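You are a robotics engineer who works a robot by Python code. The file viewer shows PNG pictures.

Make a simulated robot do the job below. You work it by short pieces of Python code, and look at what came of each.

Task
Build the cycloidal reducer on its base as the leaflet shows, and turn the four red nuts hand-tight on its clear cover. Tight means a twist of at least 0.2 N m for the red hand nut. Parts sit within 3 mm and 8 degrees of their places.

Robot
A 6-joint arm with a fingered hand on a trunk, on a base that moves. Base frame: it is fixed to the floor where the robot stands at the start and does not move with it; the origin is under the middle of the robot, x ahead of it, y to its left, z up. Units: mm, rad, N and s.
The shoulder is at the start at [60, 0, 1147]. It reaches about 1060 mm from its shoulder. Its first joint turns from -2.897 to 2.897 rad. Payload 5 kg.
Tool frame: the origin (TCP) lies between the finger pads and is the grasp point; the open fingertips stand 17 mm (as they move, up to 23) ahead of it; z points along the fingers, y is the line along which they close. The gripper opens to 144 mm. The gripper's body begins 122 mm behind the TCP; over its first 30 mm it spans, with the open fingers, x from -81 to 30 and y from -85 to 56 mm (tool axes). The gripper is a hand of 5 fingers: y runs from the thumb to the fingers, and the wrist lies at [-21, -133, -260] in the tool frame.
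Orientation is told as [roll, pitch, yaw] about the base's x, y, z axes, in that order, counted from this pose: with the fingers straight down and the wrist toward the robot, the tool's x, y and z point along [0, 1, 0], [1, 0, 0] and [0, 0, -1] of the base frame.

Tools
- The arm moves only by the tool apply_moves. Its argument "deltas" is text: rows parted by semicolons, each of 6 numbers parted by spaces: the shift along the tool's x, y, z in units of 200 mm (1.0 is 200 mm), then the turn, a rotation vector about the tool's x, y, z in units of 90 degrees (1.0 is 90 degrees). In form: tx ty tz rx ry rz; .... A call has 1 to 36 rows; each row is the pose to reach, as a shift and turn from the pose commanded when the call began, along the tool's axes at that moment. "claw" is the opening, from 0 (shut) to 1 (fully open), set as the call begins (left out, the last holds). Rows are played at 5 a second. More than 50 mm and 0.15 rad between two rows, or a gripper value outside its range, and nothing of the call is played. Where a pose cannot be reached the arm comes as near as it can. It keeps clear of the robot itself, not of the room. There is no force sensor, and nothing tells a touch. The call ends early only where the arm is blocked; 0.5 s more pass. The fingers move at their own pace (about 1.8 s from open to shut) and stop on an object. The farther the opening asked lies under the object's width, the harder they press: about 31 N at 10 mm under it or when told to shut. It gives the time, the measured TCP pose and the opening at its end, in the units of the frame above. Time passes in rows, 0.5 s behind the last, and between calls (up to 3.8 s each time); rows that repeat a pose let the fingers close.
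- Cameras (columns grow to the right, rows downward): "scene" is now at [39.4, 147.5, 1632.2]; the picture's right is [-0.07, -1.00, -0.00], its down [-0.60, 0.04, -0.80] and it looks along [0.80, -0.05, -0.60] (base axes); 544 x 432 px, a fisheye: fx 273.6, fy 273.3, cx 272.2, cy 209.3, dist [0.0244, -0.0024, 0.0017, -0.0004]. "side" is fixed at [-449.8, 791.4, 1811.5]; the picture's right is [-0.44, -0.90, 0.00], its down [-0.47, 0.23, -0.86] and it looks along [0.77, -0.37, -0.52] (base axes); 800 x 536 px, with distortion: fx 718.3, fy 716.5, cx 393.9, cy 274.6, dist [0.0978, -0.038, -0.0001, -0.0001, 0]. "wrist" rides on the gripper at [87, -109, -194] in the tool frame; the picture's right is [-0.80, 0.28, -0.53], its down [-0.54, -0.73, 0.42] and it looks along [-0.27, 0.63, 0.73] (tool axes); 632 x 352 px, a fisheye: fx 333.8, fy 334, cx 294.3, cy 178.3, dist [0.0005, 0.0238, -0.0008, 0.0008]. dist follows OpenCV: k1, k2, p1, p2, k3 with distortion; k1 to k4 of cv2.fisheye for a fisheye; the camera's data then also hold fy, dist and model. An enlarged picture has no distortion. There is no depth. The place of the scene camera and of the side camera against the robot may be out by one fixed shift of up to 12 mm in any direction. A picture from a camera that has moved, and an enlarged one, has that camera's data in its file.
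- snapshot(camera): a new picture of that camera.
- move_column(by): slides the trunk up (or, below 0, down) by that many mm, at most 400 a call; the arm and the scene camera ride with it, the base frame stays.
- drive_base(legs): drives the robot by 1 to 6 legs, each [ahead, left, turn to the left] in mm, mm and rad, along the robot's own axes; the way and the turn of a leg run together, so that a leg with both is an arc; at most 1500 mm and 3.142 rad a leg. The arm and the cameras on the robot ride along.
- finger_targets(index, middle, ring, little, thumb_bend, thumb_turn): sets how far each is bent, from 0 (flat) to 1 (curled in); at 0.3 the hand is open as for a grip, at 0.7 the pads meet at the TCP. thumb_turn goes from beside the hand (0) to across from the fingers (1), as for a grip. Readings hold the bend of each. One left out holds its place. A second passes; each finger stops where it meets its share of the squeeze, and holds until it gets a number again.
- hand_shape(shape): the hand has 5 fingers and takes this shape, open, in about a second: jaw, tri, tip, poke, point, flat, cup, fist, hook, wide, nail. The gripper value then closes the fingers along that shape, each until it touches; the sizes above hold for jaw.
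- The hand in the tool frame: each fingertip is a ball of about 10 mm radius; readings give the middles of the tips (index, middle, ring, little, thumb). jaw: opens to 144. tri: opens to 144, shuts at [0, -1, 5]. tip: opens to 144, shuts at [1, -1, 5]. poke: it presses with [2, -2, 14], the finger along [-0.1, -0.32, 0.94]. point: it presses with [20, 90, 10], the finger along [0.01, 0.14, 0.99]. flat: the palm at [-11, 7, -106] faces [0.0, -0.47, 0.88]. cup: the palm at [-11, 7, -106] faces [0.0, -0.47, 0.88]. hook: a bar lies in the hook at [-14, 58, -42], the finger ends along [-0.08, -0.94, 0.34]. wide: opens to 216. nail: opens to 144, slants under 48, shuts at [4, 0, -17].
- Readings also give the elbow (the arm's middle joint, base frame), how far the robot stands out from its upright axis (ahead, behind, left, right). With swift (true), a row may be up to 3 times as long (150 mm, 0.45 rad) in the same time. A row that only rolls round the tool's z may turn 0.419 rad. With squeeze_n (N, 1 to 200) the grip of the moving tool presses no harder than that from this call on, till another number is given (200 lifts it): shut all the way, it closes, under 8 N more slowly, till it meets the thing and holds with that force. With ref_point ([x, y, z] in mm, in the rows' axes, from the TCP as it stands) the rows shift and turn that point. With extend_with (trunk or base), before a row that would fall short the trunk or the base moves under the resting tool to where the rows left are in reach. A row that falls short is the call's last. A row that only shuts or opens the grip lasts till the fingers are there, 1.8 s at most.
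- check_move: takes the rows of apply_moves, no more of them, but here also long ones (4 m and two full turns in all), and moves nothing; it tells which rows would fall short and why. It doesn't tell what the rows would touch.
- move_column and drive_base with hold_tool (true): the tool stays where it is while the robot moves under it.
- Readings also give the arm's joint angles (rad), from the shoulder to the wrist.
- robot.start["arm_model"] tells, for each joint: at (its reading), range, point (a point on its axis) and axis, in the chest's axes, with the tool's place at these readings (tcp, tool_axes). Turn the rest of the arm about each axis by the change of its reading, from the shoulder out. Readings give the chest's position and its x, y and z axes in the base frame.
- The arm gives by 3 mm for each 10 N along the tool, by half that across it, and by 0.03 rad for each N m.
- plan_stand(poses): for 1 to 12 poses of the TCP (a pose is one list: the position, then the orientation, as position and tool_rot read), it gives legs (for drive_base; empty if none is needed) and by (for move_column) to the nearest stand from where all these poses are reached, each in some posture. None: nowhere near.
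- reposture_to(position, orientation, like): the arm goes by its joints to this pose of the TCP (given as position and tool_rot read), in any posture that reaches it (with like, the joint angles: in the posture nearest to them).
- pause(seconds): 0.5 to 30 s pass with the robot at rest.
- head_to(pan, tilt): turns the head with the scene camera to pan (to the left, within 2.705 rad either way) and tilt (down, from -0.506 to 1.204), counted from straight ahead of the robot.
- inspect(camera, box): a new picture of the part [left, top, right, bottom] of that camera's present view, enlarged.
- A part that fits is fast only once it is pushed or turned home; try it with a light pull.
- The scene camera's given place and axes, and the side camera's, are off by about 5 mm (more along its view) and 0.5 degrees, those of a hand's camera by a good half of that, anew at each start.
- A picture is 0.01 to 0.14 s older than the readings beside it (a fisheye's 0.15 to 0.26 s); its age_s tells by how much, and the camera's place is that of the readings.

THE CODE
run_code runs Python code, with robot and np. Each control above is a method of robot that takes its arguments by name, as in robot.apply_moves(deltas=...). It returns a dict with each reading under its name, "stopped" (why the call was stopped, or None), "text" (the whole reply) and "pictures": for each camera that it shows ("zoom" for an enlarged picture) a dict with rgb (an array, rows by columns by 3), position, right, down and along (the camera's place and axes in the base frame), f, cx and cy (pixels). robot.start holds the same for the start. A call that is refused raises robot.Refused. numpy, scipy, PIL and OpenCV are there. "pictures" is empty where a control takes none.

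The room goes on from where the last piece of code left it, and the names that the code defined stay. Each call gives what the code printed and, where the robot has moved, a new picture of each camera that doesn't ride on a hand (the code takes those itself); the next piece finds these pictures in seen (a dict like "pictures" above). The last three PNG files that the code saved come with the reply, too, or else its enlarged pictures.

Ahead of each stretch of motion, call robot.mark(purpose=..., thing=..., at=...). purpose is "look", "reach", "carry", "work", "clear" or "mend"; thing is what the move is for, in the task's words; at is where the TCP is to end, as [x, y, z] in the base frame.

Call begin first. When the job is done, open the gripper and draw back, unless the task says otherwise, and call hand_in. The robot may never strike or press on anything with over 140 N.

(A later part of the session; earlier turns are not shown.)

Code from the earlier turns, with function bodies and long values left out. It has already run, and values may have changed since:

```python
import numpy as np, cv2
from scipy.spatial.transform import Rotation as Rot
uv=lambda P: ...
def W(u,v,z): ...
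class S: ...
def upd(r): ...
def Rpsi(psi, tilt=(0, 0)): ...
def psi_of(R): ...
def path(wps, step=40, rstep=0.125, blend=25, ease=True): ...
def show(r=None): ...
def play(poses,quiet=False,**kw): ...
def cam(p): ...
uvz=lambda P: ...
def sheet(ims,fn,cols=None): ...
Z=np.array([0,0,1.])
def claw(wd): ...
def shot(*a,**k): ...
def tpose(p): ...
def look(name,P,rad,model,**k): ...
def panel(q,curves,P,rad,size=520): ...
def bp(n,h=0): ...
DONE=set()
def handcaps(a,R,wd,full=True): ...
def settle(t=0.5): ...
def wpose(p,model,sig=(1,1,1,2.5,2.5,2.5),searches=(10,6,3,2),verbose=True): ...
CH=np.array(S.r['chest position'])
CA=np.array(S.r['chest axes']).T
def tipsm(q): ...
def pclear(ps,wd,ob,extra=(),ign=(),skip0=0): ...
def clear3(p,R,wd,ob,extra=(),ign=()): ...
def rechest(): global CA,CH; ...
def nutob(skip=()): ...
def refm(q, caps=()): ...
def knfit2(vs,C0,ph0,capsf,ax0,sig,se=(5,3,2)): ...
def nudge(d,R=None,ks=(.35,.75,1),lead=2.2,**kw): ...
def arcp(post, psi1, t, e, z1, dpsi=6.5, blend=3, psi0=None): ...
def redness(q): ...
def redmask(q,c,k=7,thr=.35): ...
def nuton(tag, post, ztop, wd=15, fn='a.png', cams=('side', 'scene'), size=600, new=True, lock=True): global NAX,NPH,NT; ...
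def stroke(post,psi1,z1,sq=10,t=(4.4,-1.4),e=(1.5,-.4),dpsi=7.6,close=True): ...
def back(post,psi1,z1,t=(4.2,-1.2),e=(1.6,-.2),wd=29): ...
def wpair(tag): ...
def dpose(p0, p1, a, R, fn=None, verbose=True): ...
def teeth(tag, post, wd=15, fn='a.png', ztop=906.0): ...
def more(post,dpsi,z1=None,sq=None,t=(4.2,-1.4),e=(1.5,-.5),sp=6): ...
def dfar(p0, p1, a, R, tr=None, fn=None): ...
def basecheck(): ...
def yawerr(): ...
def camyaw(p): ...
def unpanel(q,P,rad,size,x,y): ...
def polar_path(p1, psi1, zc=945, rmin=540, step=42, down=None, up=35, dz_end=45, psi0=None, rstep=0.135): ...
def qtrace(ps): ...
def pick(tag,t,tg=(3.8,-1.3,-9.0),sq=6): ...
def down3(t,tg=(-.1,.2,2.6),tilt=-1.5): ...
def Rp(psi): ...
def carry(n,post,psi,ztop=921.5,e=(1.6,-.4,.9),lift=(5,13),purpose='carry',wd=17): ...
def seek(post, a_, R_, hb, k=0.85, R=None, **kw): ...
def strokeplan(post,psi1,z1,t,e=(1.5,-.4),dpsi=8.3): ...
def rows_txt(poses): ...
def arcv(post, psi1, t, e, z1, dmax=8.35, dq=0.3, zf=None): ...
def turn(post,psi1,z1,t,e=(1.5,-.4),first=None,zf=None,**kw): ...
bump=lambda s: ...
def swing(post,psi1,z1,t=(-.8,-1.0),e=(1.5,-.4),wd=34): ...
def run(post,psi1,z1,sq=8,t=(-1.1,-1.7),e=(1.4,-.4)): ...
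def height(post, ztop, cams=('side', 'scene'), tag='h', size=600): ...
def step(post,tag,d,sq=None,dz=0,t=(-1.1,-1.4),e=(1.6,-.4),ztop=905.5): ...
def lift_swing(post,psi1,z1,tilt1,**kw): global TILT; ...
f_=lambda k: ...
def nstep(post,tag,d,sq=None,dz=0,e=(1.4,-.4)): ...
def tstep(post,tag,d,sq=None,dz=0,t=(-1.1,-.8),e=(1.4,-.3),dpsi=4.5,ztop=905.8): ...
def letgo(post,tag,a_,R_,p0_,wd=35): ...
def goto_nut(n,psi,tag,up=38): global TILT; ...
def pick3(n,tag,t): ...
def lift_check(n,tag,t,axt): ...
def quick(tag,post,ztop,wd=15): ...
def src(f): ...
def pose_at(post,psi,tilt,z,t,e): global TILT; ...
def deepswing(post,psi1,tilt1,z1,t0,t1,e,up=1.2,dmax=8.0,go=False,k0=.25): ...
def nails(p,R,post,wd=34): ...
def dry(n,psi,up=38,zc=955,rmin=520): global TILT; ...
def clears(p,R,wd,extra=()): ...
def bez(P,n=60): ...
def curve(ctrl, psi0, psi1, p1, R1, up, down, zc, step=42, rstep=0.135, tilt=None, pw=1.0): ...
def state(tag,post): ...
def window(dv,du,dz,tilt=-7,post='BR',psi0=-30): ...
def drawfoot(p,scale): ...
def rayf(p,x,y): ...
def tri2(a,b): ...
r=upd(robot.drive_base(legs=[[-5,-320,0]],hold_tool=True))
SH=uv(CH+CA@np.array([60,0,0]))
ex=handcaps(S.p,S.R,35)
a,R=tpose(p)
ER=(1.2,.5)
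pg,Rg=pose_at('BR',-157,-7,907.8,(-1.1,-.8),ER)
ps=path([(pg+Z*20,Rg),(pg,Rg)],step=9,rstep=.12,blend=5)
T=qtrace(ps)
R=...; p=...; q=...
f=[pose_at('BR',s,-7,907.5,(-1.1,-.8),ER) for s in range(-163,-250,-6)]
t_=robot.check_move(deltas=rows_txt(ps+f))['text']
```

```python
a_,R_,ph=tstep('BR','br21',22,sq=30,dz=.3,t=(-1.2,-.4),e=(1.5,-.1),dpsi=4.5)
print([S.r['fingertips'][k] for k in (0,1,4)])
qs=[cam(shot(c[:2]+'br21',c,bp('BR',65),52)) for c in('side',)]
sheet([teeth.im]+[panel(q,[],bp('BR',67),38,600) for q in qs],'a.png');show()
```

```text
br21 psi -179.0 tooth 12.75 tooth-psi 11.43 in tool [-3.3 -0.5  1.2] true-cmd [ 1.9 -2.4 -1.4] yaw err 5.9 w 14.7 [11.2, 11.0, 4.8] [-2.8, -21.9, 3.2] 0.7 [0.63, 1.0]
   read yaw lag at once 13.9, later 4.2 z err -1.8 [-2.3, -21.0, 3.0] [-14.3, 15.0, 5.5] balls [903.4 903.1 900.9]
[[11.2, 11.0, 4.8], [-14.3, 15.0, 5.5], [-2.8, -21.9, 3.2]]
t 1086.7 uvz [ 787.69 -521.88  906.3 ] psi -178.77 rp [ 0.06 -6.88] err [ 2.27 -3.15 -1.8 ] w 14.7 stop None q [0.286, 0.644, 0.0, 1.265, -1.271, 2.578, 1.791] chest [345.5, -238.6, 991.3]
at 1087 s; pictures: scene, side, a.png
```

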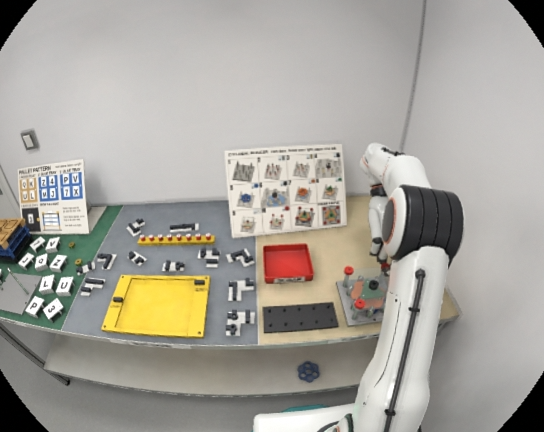

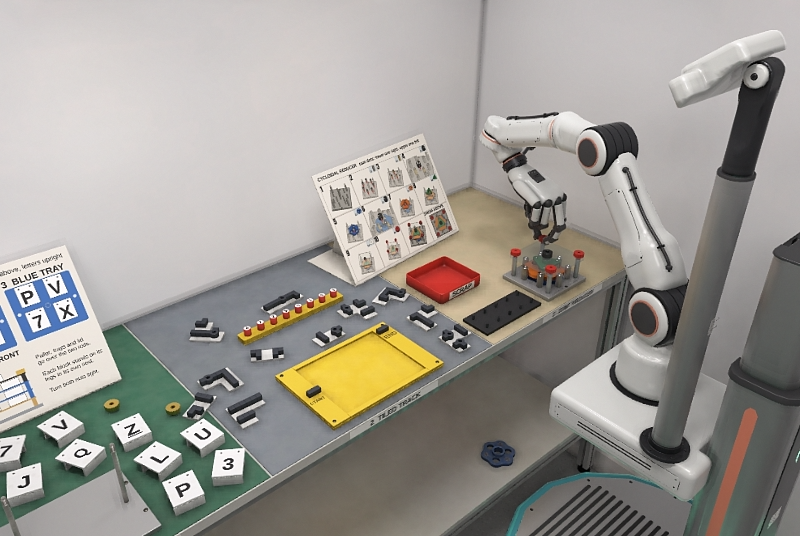

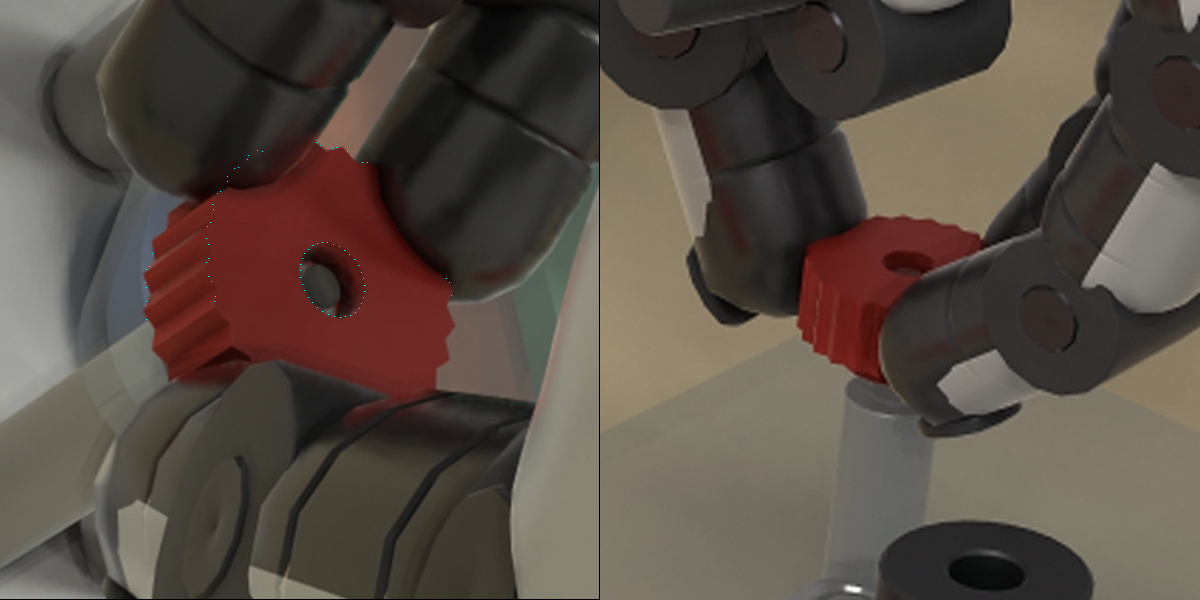

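```python
a_,R_,ph=tstep('BR','br22',8,sq=40,dz=.6,t=(-1.8,-.4),e=(1.5,-.4),dpsi=3)
print([S.r['fingertips'][k] for k in (0,1,4)])
qs=[cam(shot(c[:2]+'br22',c,bp('BR',65),52)) for c in('side',)]
sheet([teeth.im]+[panel(q,[],bp('BR',67),38,600) for q in qs],'a.png');show()
```

```text
br22 psi -187.0 tooth 9.14 tooth-psi 0.78 in tool [-4.7 -0.2  1.6] true-cmd [ 1.8 -3.4 -1.3] yaw err 6.5 w 14.4 [11.8, 9.0, 3.5] [3.5, -18.4, 3.1] 0.7 [0.63, 1.0]
   read yaw lag at once 7.7, later 5.6 z err -1.9 [-1.7, -20.7, 2.7] [-12.7, 15.8, 4.8] balls [905.  904.5 902.1]
[[11.8, 9.0, 3.5], [-12.7, 15.8, 4.8], [3.5, -18.4, 3.1]]
t 1088.5 uvz [ 786.67 -523.37  906.8 ] psi -186.67 rp [-0.06 -6.82] err [ 1.83 -4.57 -1.9 ] w 14.4 stop None q [0.321, 0.67, 0.0, 1.223, -1.262, 2.66, 1.826] chest [345.3, -238.8, 991.3]
at 1089 s; pictures: scene, side, a.png
```

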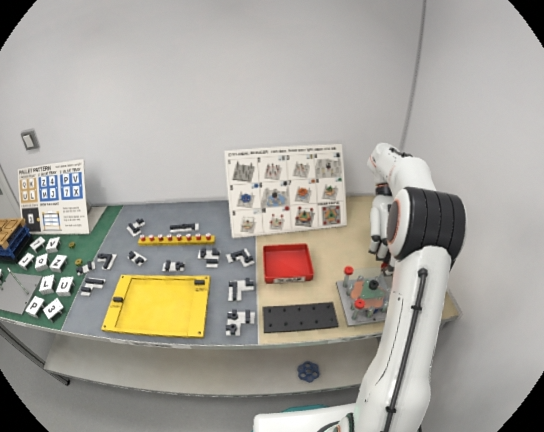

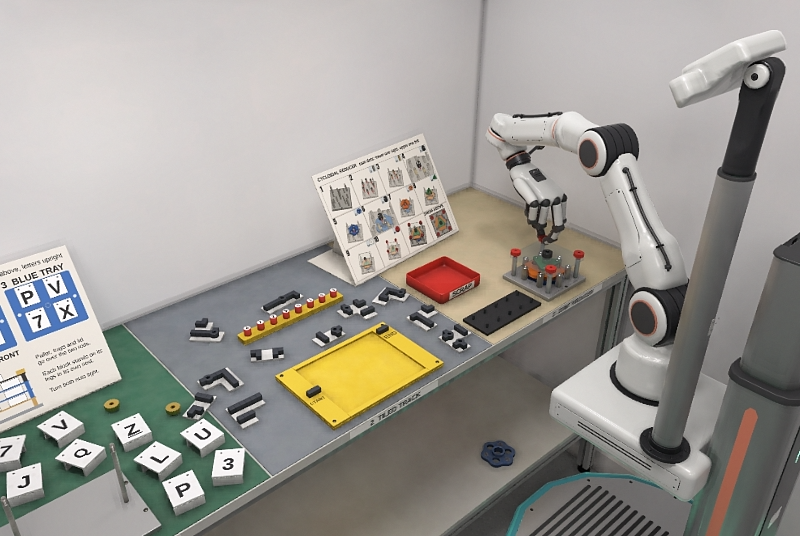

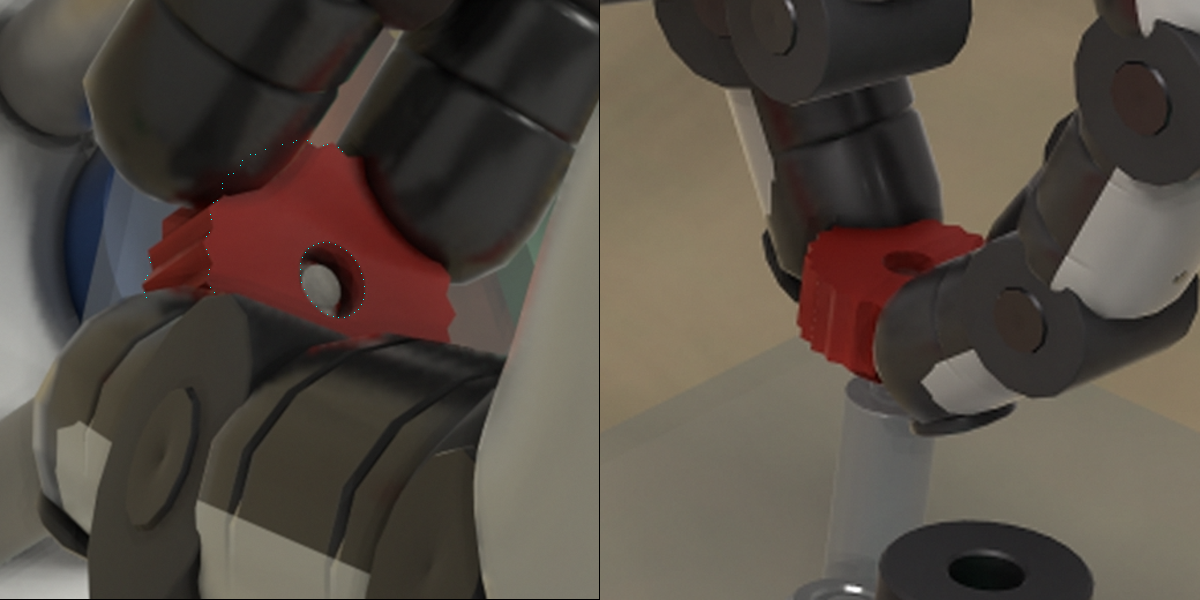

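```python
a_,R_,ph=tstep('BR','br23',9,dz=0,t=(.8,-.4),e=(1.5,-.4),dpsi=3)
print([S.r['fingertips'][k] for k in (0,1,4)])
qs=[cam(shot(c[:2]+'br23',c,bp('BR',65),52)) for c in('side',)]
sheet([teeth.im]+[panel(q,[],bp('BR',67),38,600) for q in qs],'a.png');show()
```

```text
br23 psi -196.0 tooth 8.49 tooth-psi 8.87 in tool [-6.5  0.5  2.4] true-cmd [ 0.9 -8.  -0.5] yaw err 11.4 w 14.2 [11.2, 8.7, 3.7] [1.2, -19.2, 3.2] 0.71 [0.63, 1.0]
   read yaw lag at once 10.6, later 10.6 z err -2.2 [1.2, -19.2, 3.2] [-14.3, 16.6, 6.2] balls [905.6 904.  902.7]
[[11.2, 8.7, 3.7], [-14.3, 16.6, 6.2], [1.2, -19.2, 3.2]]
t 1090.4 uvz [ 785.06 -523.55  906.5 ] psi 164.55 rp [ 0.46 -6.93] err [ 0.59 -7.81 -2.2 ] w 14.2 stop None q [0.356, 0.691, 0.0, 1.189, -1.246, 2.733, 1.881] chest [344.4, -239.7, 989.8]
at 1090 s; pictures: scene, side, a.png
```

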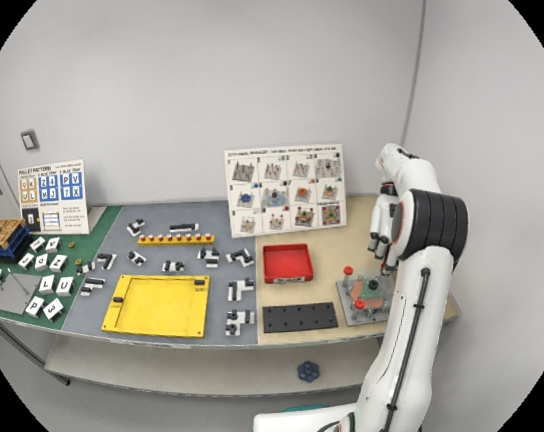

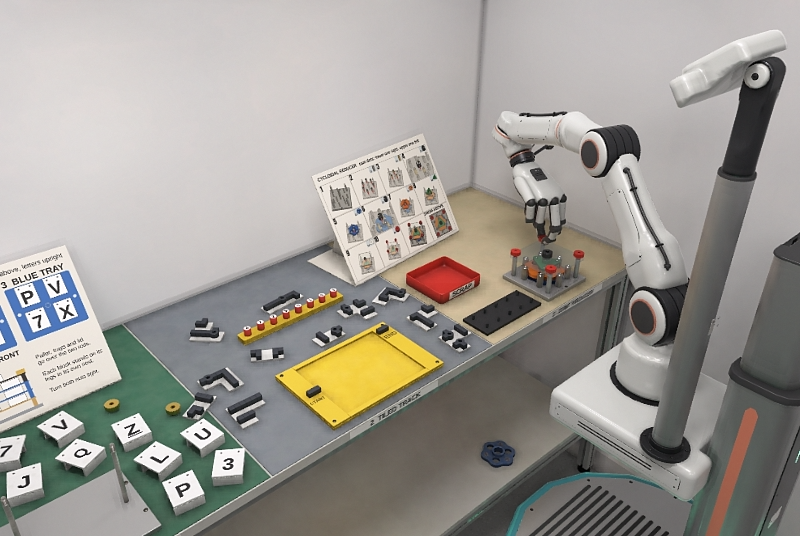

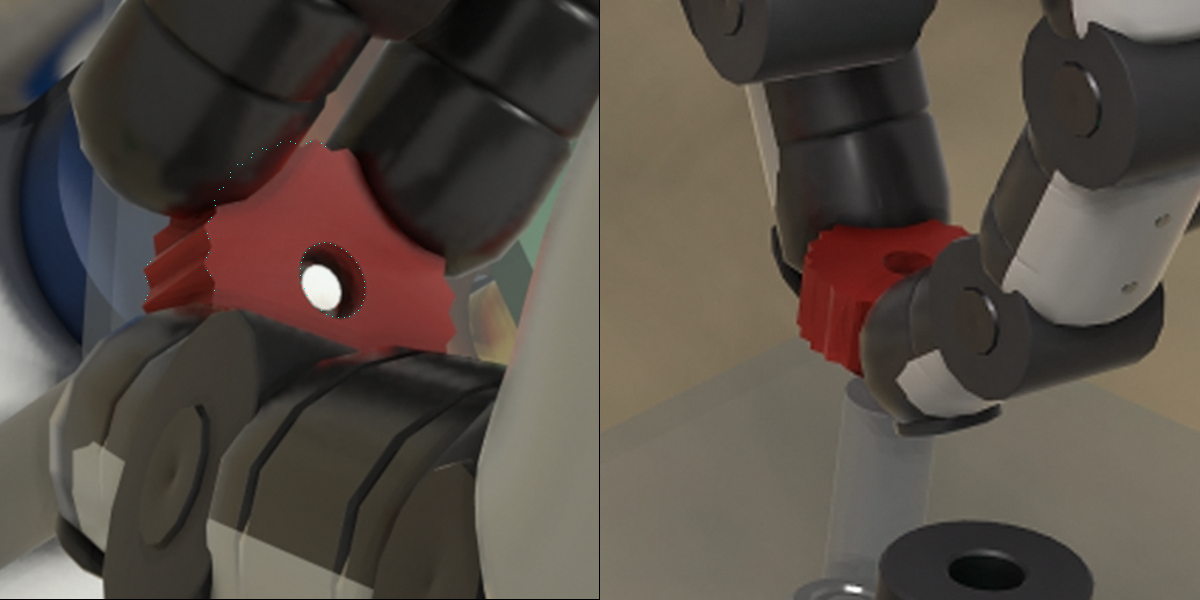

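```python
p0_=wpair('wp0')
letgo('BR','br24',a_,R_,p0_);show()
sheet([teeth.im]+height('BR',905.8,cams=('side',)),'a.png');basecheck()
```

```text
t 1091.9 uvz [ 786.59 -517.54  907.8 ] psi 164.32 rp [ 0.   -6.93] err [ 0.49 -1.61 -0.9 ] w 36.2 stop None q [0.353, 0.689, 0.0, 1.189, -1.243, 2.744, 1.881] chest [344.7, -238.3, 990.9]
[11.9, 27.8, 5.5] [-0.4, -29.3, 3.8]
read yaw lag before/after 10.6 5.6 camera 12.1 5.6
n 125 med res 0.81 shift uvz [4.78 4.7  6.29] turn uvz mrad [ 4.87 -1.52 -9.98] sd [0.39 0.11 0.42 0.31 0.12 0.14]
twist by the flow 0.33 N m, of which side force 0.19
br24 psi -196.0 tooth 9.28 tooth-psi 9.99 in tool [ 0.7 -0.8  2.8] true-cmd [ 1.5 -0.4 -0.3] yaw err 5.2 w 36.2 [11.9, 27.8, 5.5] [-0.4, -29.3, 3.8] 0.6 [0.6, 1.0]
t 1091.9 uvz [ 786.59 -517.54  907.8 ] psi 164.32 rp [ 0.   -6.93] err [ 0.49 -1.61 -0.9 ] w 36.2 stop None q [0.353, 0.689, 0.0, 1.189, -1.243, 2.744, 1.881] chest [344.7, -238.3, 990.9]
BR side top z 905.75 side off 0.14 tooth 9.4
base moved [-0.19 -0.16] deg 0.01
at 1092 s; pictures: scene, side, a.png
```

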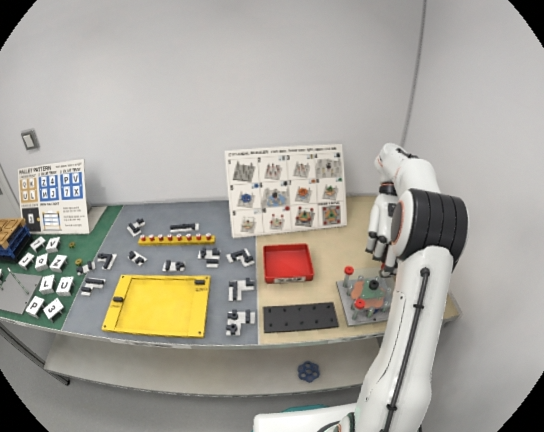

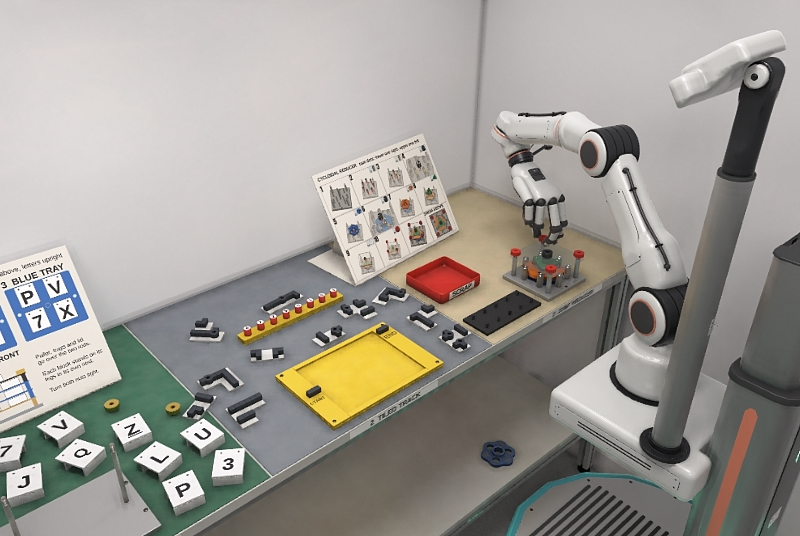

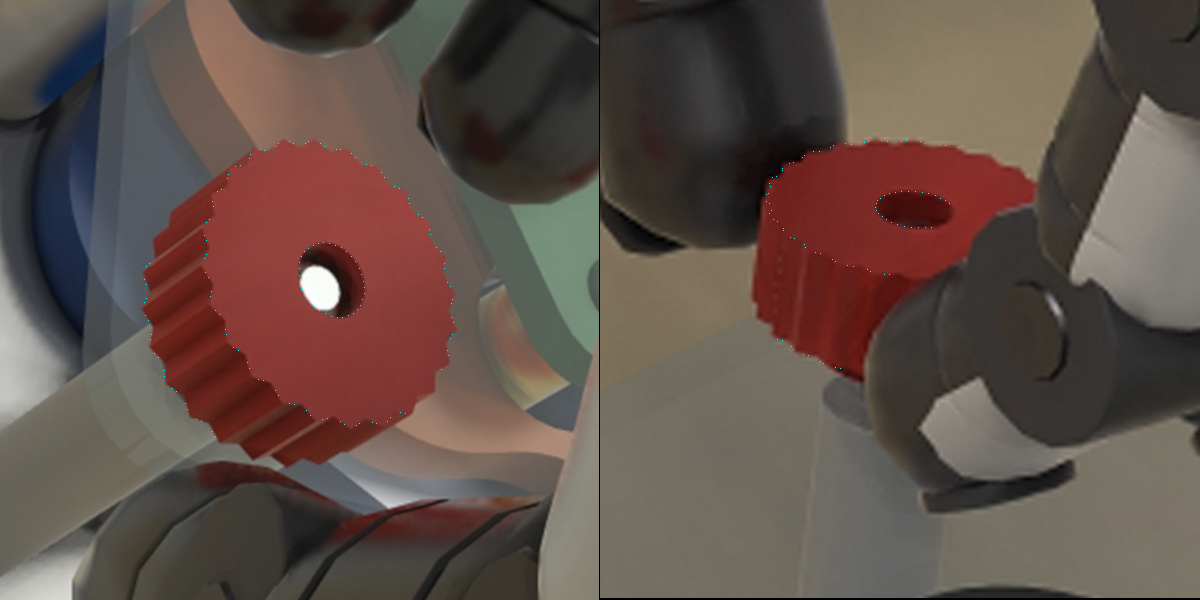

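```python
a_,R_,ph=tstep('BR','br25',16,sq=30,dz=-.1,t=(-.6,-.5),e=(1.5,-.4),dpsi=4)
print([S.r['fingertips'][k] for k in (0,1,4)])
qs=[cam(shot(c[:2]+'br25',c,bp('BR',65),52)) for c in('side',)]
sheet([teeth.im]+[panel(q,[],bp('BR',67),38,600) for q in qs],'a.png');show()
```

```text
br25 psi -212.0 tooth 9.19 tooth-psi 10.95 in tool [-0.7 -0.3  2.2] true-cmd [ 1.8 -0.5 -0.6] yaw err 4.7 w 12.1 [13.2, 12.2, 5.0] [-3.5, -21.4, 2.5] 0.69 [0.63, 1.0]
   read yaw lag at once 2.4, later 3.2 z err -1.3 [-3.5, -21.4, 2.5] [-13.7, 12.5, 5.0] balls [904.6 904.5 902.8]
[[13.2, 12.2, 5.0], [-13.7, 12.5, 5.0], [-3.5, -21.4, 2.5]]
t 1094.7 uvz [ 787.27 -517.73  907.3 ] psi 148.16 rp [ 0.17 -6.93] err [ 1.45 -0.37 -1.3 ] w 12.1 stop None q [0.422, 0.705, 0.0, 1.166, -1.087, 2.751, 2.1] chest [344.9, -238.4, 990.9]
at 1095 s; pictures: scene, side, a.png
```

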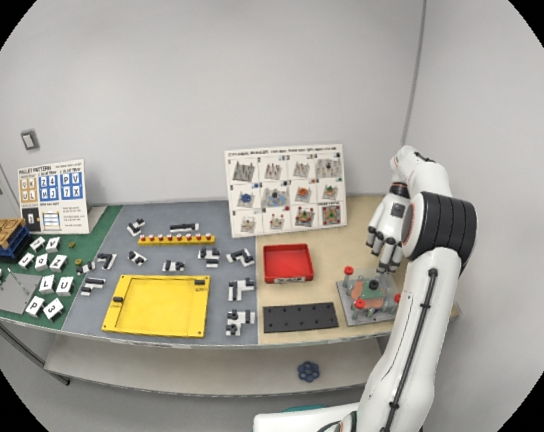

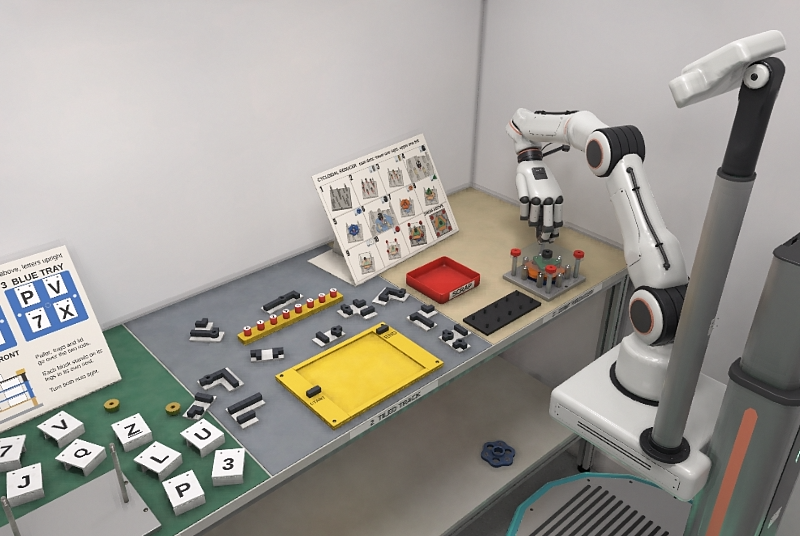

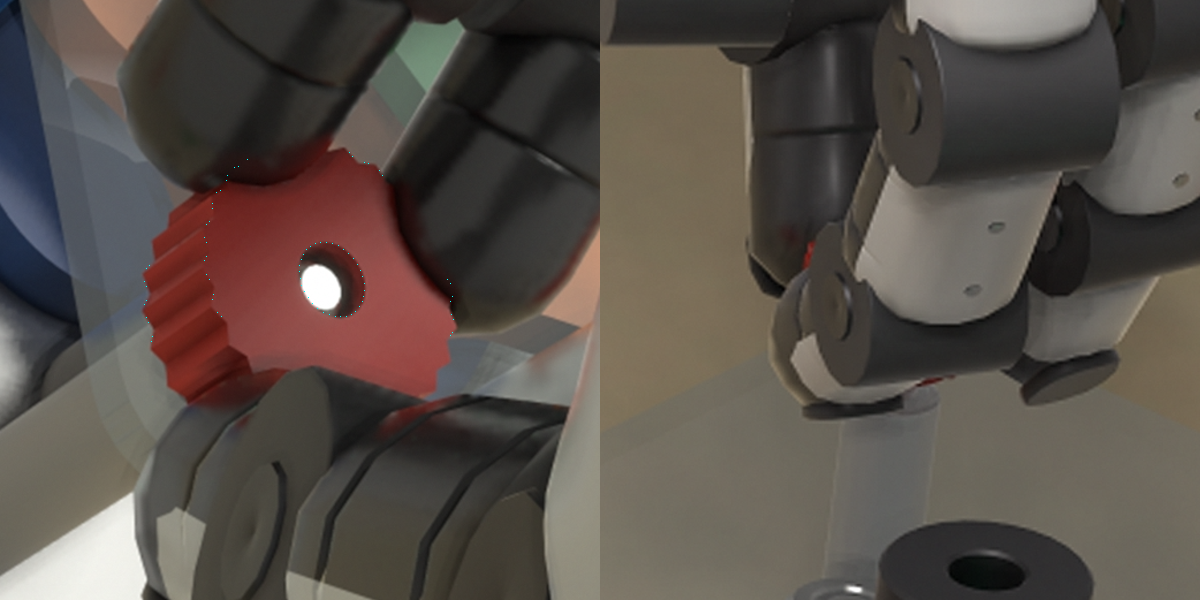

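```python
a_,R_,ph=tstep('BR','br26',10,sq=40,dz=0,t=(-1.0,-.4),e=(1.5,-.4),dpsi=3.4)
print([S.r['fingertips'][k] for k in (0,1,4)]);teeth.im.save('a.png');show()
```

```text
br26 psi -222.0 tooth 3.87 tooth-psi 0.29 in tool [-1.5 -0.3  1.9] true-cmd [ 1.6 -1.1 -1. ] yaw err 10.1 w 12.4 [12.8, 11.9, 4.8] [-3.5, -21.4, 2.5] 0.69 [0.63, 1.0]
   read yaw lag at once 10.4, later 10.4 z err -1.4 [-3.5, -21.4, 2.5] [-14.0, 13.3, 5.2] balls [904.3 904.1 902.4]
[[12.8, 11.9, 4.8], [-14.0, 13.3, 5.2], [-3.5, -21.4, 2.5]]
t 1096.8 uvz [ 786.73 -518.2   907.2 ] psi 138.59 rp [ 0.   -6.93] err [ 1.2  -0.69 -1.4 ] w 12.4 stop None q [0.466, 0.696, 0.0, 1.18, -0.925, 2.677, 2.293] chest [344.7, -238.7, 990.9]
at 1097 s; pictures: scene, side, a.png
```

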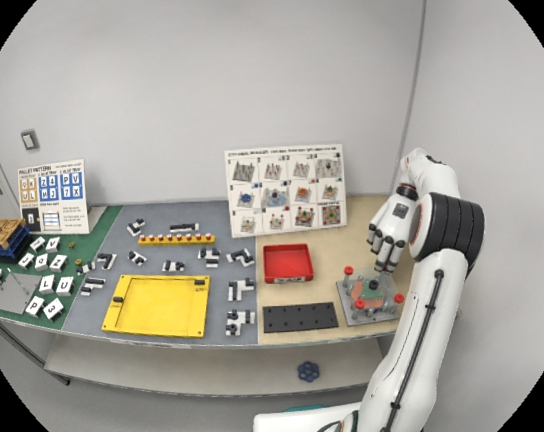

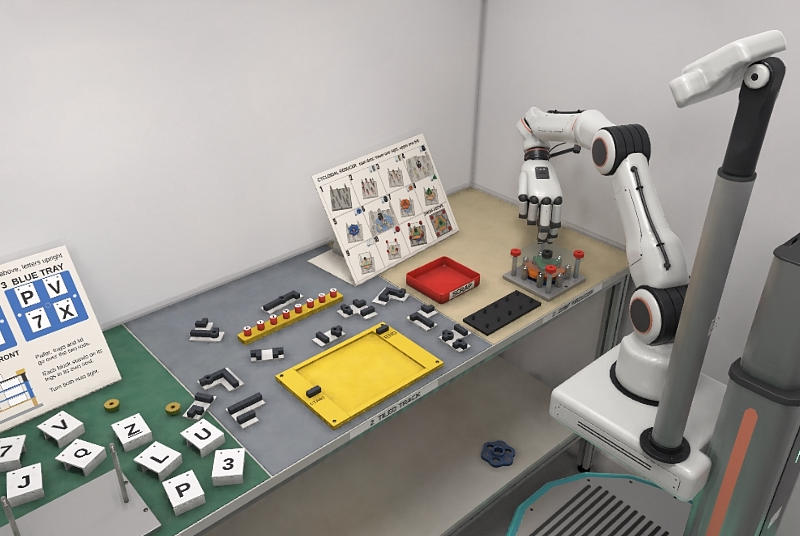

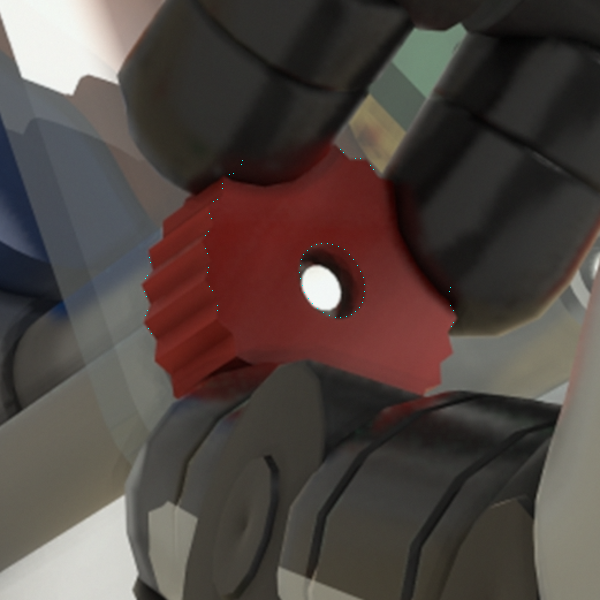

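```python
a_,R_,ph=tstep('BR','br27',12,dz=0,t=(-1.2,-.4),e=(1.5,-.4),dpsi=3.4)
print([S.r['fingertips'][k] for k in (0,1,4)],clears(S.cp,S.cR,15));teeth.im.save('a.png');show()
```

```text
br27 psi -234.0 tooth 7.77 tooth-psi 0.96 in tool [-1.4 -0.2  2.2] true-cmd [ 1.8 -1.  -0.8] yaw err 14.1 w 12.1 [12.8, 11.9, 4.8] [-1.0, -20.7, 3.5] 0.69 [0.63, 1.0]
   read yaw lag at once 13.2, later 13.2 z err -1.3 [-1.0, -20.7, 3.5] [-14.0, 13.3, 5.2] balls [904.4 904.2 901.9]
[[12.8, 11.9, 4.8], [-14.0, 13.3, 5.2], [-1.0, -20.7, 3.5]] {'leaf': (260, 8), 'back': (315, 18), 'wall': (38, 16)}
t 1098.5 uvz [ 786.75 -518.1   907.3 ] psi 126.73 rp [ 0.17 -6.7 ] err [ 1.46 -0.62 -1.3 ] w 12.1 stop None q [0.515, 0.668, 0.0, 1.223, -0.705, 2.539, 2.56] chest [344.5, -238.8, 990.9]
at 1099 s; pictures: scene, side, a.png
```

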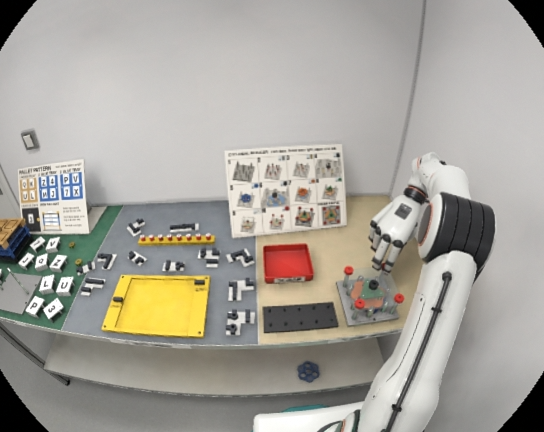

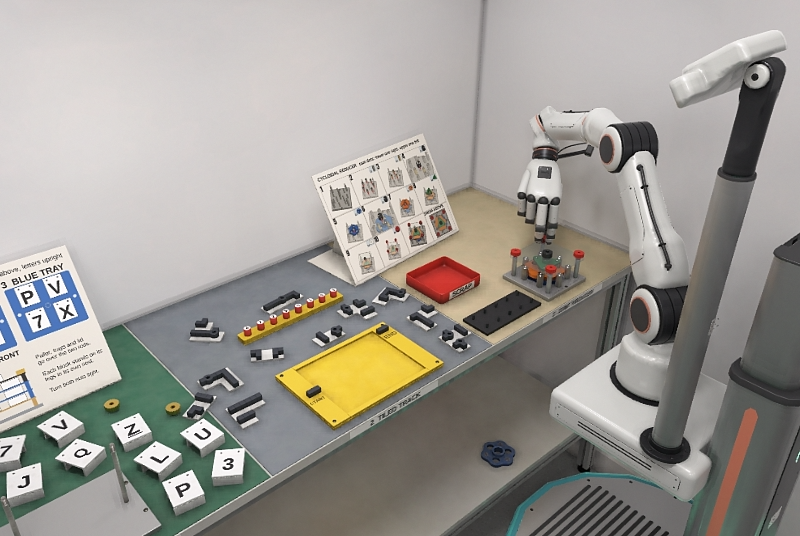

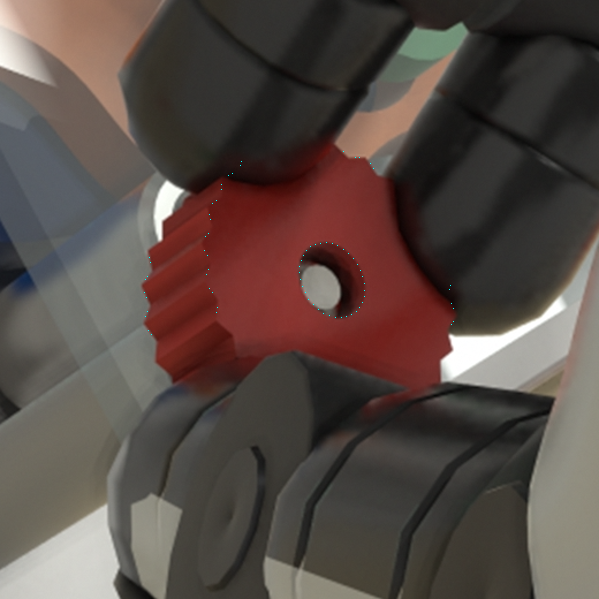

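```python
pe,Re=pose_at('BR',-245,-7,S.cp[2],(-1.2,-.4),(1.5,-.4));c=clears(pe,Re,15);print(c,qtrace([(pe,Re)]).round(2))
if c['wall'][0]>=22:
    a_,R_,ph=tstep('BR','br28',11,dz=0,t=(-1.2,-.4),e=(1.5,-.4),dpsi=3.4)
    print([S.r['fingertips'][k] for k in (0,1,4)]);teeth.im.save('a.png');show()
p0_=wpair('wp0')
```

```text
{'leaf': (257, 8), 'back': (340, 18), 'wall': (39, 16)} [[ 0.53  0.68  0.    1.22 -0.7   2.56  2.52  0.    0.04]]
br28 psi -245.0 tooth 14.13 tooth-psi 3.32 in tool [-1.4 -0.2  2.4] true-cmd [ 1.7 -1.  -0.6] yaw err 14.4 w 12.2 [13.5, 11.4, 4.1] [-1.0, -20.7, 3.5] 0.69 [0.63, 1.0]
   read yaw lag at once 19.5, later 15.0 z err -1.3 [-1.0, -20.7, 3.5] [-13.3, 13.9, 4.7] balls [905.4 905.1 902. ]
[[13.5, 11.4, 4.1], [-13.3, 13.9, 4.7], [-1.0, -20.7, 3.5]]
t 1100.2 uvz [ 786.83 -517.81  907.3 ] psi 115.85 rp [ 0.11 -7.1 ] err [ 1.57 -0.53 -1.3 ] w 12.2 stop None q [0.562, 0.641, 0.0, 1.272, -0.517, 2.417, 2.782] chest [344.6, -238.7, 990.9]
at 1100 s; pictures: scene, side, a.png
```

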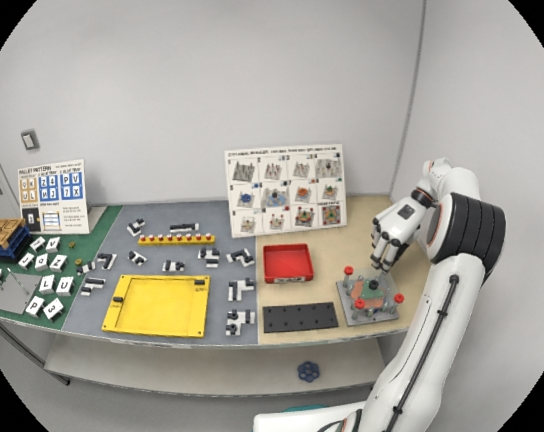

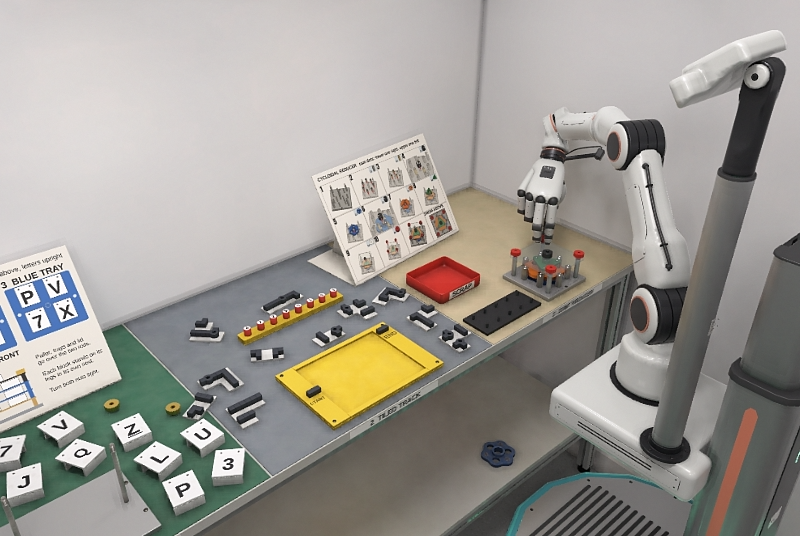

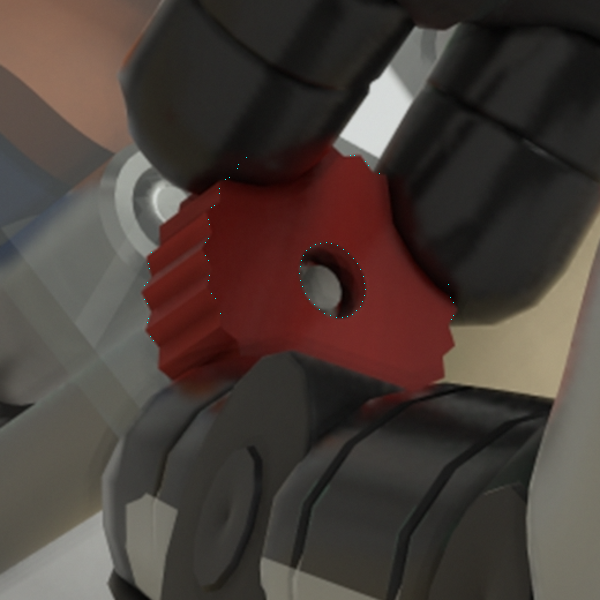

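```python
letgo('BR','br29',a_,R_,p0_);show()
sheet([teeth.im]+height('BR',905.8,cams=('side',))+height('FR',905.8,cams=('side',)),'a.png');basecheck()
```

```text
t 1101.7 uvz [ 786.93 -517.84  907.4 ] psi 115.16 rp [ 0.06 -7.22] err [ 1.67 -0.53 -1.2 ] w 36.5 stop None q [0.565, 0.639, 0.0, 1.276, -0.508, 2.412, 2.796] chest [344.6, -238.6, 990.9]
[12.7, 28.5, 5.0] [-0.6, -28.9, 3.9]
read yaw lag before/after 15.0 2.9 camera 14.8 1.7
n 203 med res 0.38 shift uvz [0.17 0.1  0.05] turn uvz mrad [  1.32   1.98 -11.48] sd [0.05 0.07 0.1  0.22 0.13 0.18]
twist by the flow 0.38 N m, of which side force 0.00
br29 psi -245.0 tooth 0.10 tooth-psi 5.02 in tool [-1.3 -0.1  2.3] true-cmd [ 1.7 -0.8 -0.9] yaw err 1.5 w 36.5 [12.7, 28.5, 5.0] [-0.6, -28.9, 3.9] 0.6 [0.6, 1.0]
t 1101.7 uvz [ 786.93 -517.84  907.4 ] psi 115.16 rp [ 0.06 -7.22] err [ 1.67 -0.53 -1.2 ] w 36.5 stop None q [0.565, 0.639, 0.0, 1.276, -0.508, 2.412, 2.796] chest [344.6, -238.6, 990.9]
side hidden
FR side top z 905.75 side off -0.10 tooth 14.0
base moved [-0.17 -0.14] deg 0.02
at 1102 s; pictures: scene, side, a.png
```

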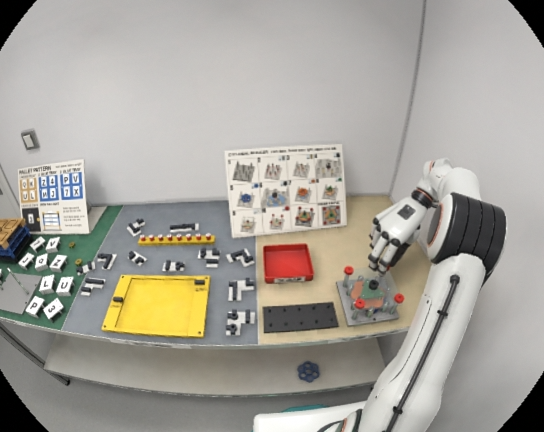

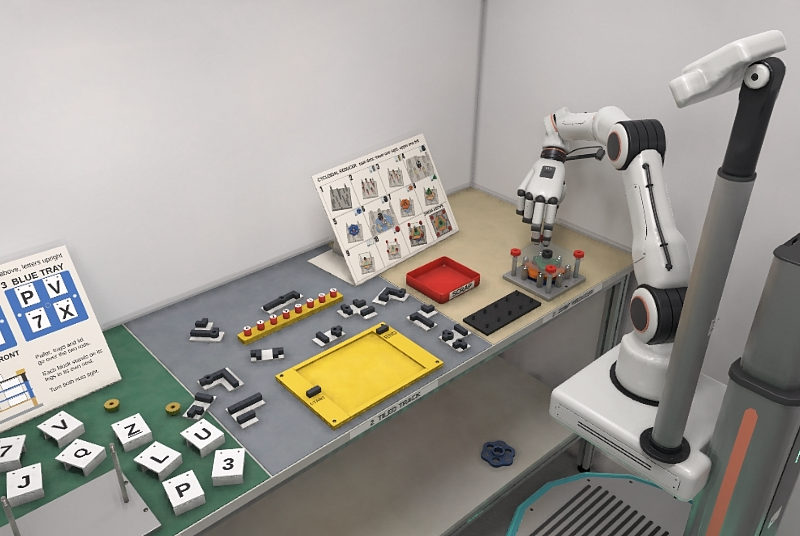

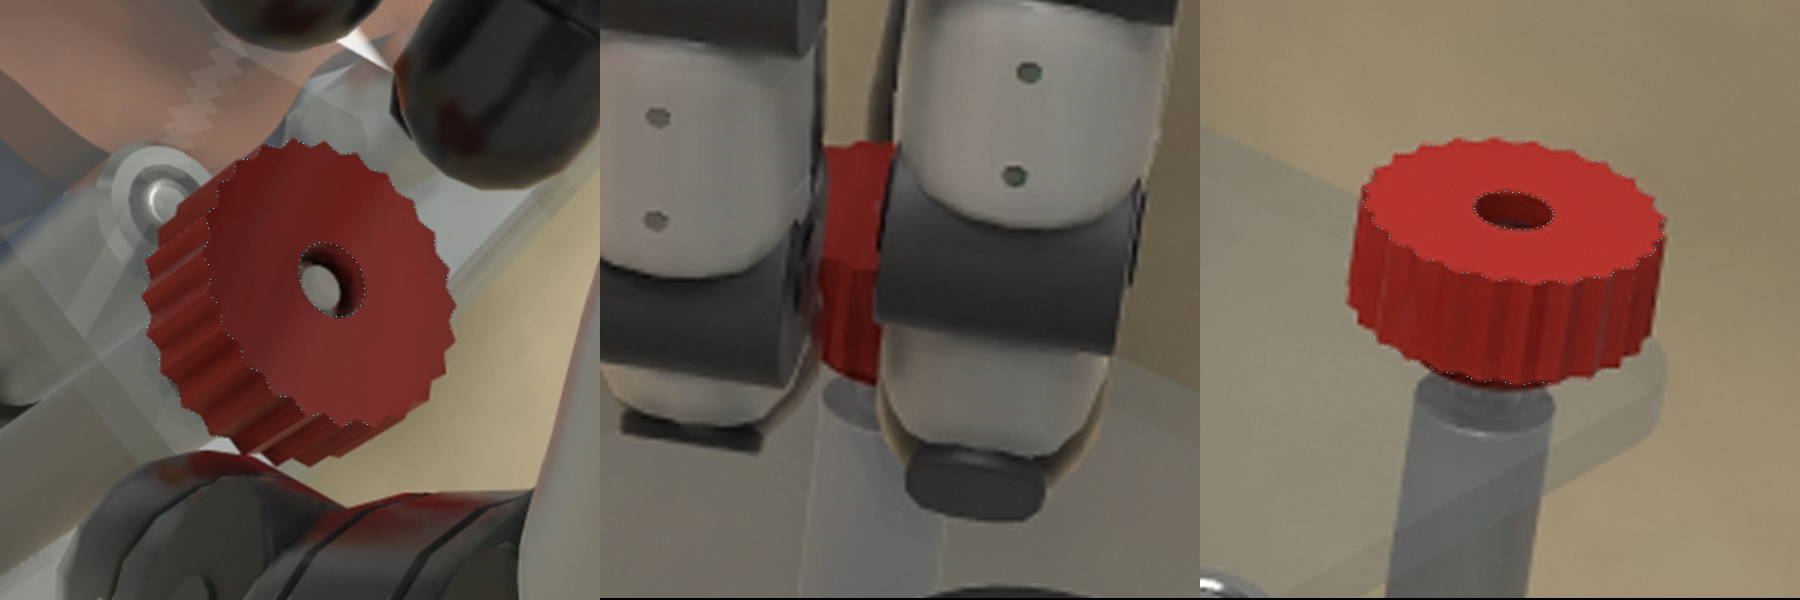

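```python
DONE.add('BRnut');rechest()
TILT=(-7,0);EF=(1.6,-.5)
pg,Rg=pose_at('FR',62,-7,908.6,(-.8,-.5),EF)
def topath(mid,tl,zc=945,psi1=62,n=40):
    p0=S.cp;w=[(p0+Z*28,S.cR)];B=bez([uv(p0)]+mid+[uv(pg)],n)
    for k,b in zip(np.linspace(0,1,n)[1:],B[1:]):
        s=np.sin(np.pi*k)**2
        w.append((W(b[0],b[1],p0[2]+28+(zc-p0[2]-28)*min(1,6*k,6*(1-k))),Rpsi(S.psi+(psi1-S.psi)*k,(-7+(tl+7)*s,0))))
    w+=[(pg+Z*22,Rg),(pg,Rg)]
    return path(w,step=16,rstep=.14,blend=5)
for mid,tl in (([(760,-490),(740,-490)],-2),([(790,-480),(860,-470)],0)):
    ps=topath([np.array(m,float) for m in mid],tl);T=qtrace(ps);print(len(ps),'dq',T[:,8].max().round(2),'err',T[:,7].max().round(1),'min q6',T[:,5].min().round(2),pclear(ps,35,nutob(['FR']),ign=['bench','cover'],skip0=3),min(clears(p,R,35)['wall'] for p,R in ps),min(clears(p,R,35)['leaf'] for p,R in ps))
    for (p,R),q in list(zip(ps,T))[::3]: print('  ',uvz(p).round(0),round(psi_of(R)),q.round(2))
f=[pose_at('FR',s,-7,908.6,(-.8,-.5),EF) for s in range(56,0,-6)]
print(qtrace(ps+f)[len(ps):].round(2),[clears(p,R,35)['wall'] for p,R in f])
```

```text
44 dq 0.48 err 4.4 min q6 0.48 (np.float64(15.0), 'BR', 3, 3, array([ 782., -514.,  939.])) (29, 18) (247, 18)
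   [ 785. -517.  915.] 115 [ 0.53  0.67  0.    1.21 -0.72  2.59  2.5   0.    0.29]
   [ 782. -514.  939.] 127 [ 0.48  0.67  0.    1.16 -1.07  2.86  2.12  0.55  0.2 ]
   [ 777. -509.  942.] 151 [ 0.37  0.63  0.    1.21 -1.31  2.86  1.78  3.15  0.11]
   [ 771. -504.  945.] -185 [ 0.26  0.54  0.    1.34 -1.32  2.62  1.68  0.    0.12]
   [ 765. -501.  945.] -162 [ 0.17  0.39  0.    1.54 -1.25  2.26  1.67  0.    0.12]
   [ 759. -499.  945.] -138 [ 0.11  0.22  0.    1.77 -1.21  1.92  1.61  0.    0.11]
   [ 752. -497.  945.] -114 [ 0.08  0.04  0.    1.99 -1.18  1.57  1.51  0.    0.11]
   [ 744. -497.  945.] -90 [ 0.11 -0.15  0.    2.19 -1.13  1.22  1.32  0.    0.12]
   [ 736. -497.  945.] -66 [ 0.23 -0.32  0.    2.34 -0.96  0.82  0.99  0.    0.14]
   [ 727. -499.  945.] -42 [ 0.44 -0.41  0.    2.41 -0.33  0.5   0.13  0.    0.39]
   [ 717. -501.  945.] -19 [ 0.67 -0.38  0.    2.4   0.51  0.65 -1.2   0.    0.38]
   [ 706. -504.  945.] 5 [ 0.84 -0.24  0.    2.29  0.6   1.06 -1.93  0.    0.2 ]
   [ 694. -509.  942.] 29 [ 0.9  -0.06  0.    2.14  0.42  1.45 -2.4   0.    0.14]
   [ 680. -514.  938.] 53 [ 0.89  0.11  0.    1.96  0.16  1.78 -2.79  0.    0.13]
   [ 674. -516.  913.] 62 [ 0.87  0.19  0.    1.92  0.07  1.83 -2.94  0.    0.03]
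44 dq 0.46 err 6.3 min q6 0.48 (np.float64(15.3), 'BR', 3, 3, array([ 786., -513.,  939.])) (29, 18) (229, 16)
   [ 785. -517.  915.] 115 [ 0.53  0.67  0.    1.21 -0.72  2.59  2.5   0.    0.29]
   [ 786. -513.  939.] 127 [ 0.47  0.68  0.    1.15 -1.06  2.86  2.12  1.23  0.2 ]
   [ 789. -505.  942.] 151 [ 0.35  0.64  0.    1.18 -1.3   2.86  1.8   5.62  0.11]
   [ 793. -499.  945.] -185 [ 0.24  0.59  0.    1.25 -1.37  2.68  1.64  0.    0.13]
   [ 797. -493.  945.] -162 [ 0.15  0.47  0.    1.43 -1.26  2.3   1.64  0.    0.12]
   [ 800. -489.  945.] -138 [ 0.09  0.32  0.    1.64 -1.2   1.95  1.59  0.    0.12]
   [ 802. -487.  945.] -114 [ 0.07  0.16  0.    1.84 -1.15  1.6   1.48  0.    0.12]
   [ 801. -485.  945.] -90 [ 0.09 -0.    0.    2.02 -1.09  1.24  1.3   0.    0.12]
   [ 796. -486.  945.] -66 [ 0.18 -0.14  0.    2.17 -0.94  0.86  1.    0.    0.13]
   [ 788. -487.  945.] -42 [ 0.34 -0.23  0.    2.26 -0.45  0.52  0.31  0.    0.31]
   [ 773. -491.  945.] -19 [ 0.54 -0.24  0.    2.28  0.42  0.57 -0.98  0.    0.42]
   [ 753. -496.  945.] 5 [ 0.72 -0.16  0.    2.21  0.62  0.97 -1.8   0.    0.22]
   [ 726. -503.  942.] 29 [ 0.83 -0.01  0.    2.09  0.46  1.39 -2.33  0.    0.16]
   [ 690. -512.  938.] 53 [ 0.87  0.12  0.    1.94  0.17  1.77 -2.77  0.    0.15]
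   [ 674. -516.  913.] 62 [ 0.87  0.19  0.    1.92  0.07  1.83 -2.94  0.    0.03]
[[ 0.89  0.16  0.    1.97  0.15  1.75 -2.86  0.    0.08]
 [ 0.91  0.12  0.    2.02  0.22  1.68 -2.78  0.    0.08]
 [ 0.93  0.08  0.    2.07  0.29  1.61 -2.7   0.    0.08]
 [ 0.94  0.04  0.    2.12  0.36  1.53 -2.62  0.    0.08]
 [ 0.96 -0.01  0.    2.17  0.42  1.46 -2.54  0.    0.08]
 [ 0.96 -0.05  0.    2.22  0.49  1.38 -2.46  0.    0.08]
 [ 0.97 -0.1   0.    2.27  0.55  1.29 -2.37  0.    0.09]
 [ 0.97 -0.15  0.    2.32  0.61  1.21 -2.28  0.    0.09]
 [ 0.96 -0.2   0.    2.37  0.66  1.12 -2.19  0.    0.1 ]
 [ 0.94 -0.25  0.    2.41  0.71  1.03 -2.08  0.    0.1 ]] [(36, 18), (45, 18), (55, 18), (67, 18), (79, 18), (93, 18), (108, 18), (124, 18), (140, 18), (157, 18)]
at 1102 s; pictures: none, as the robot has not moved
```

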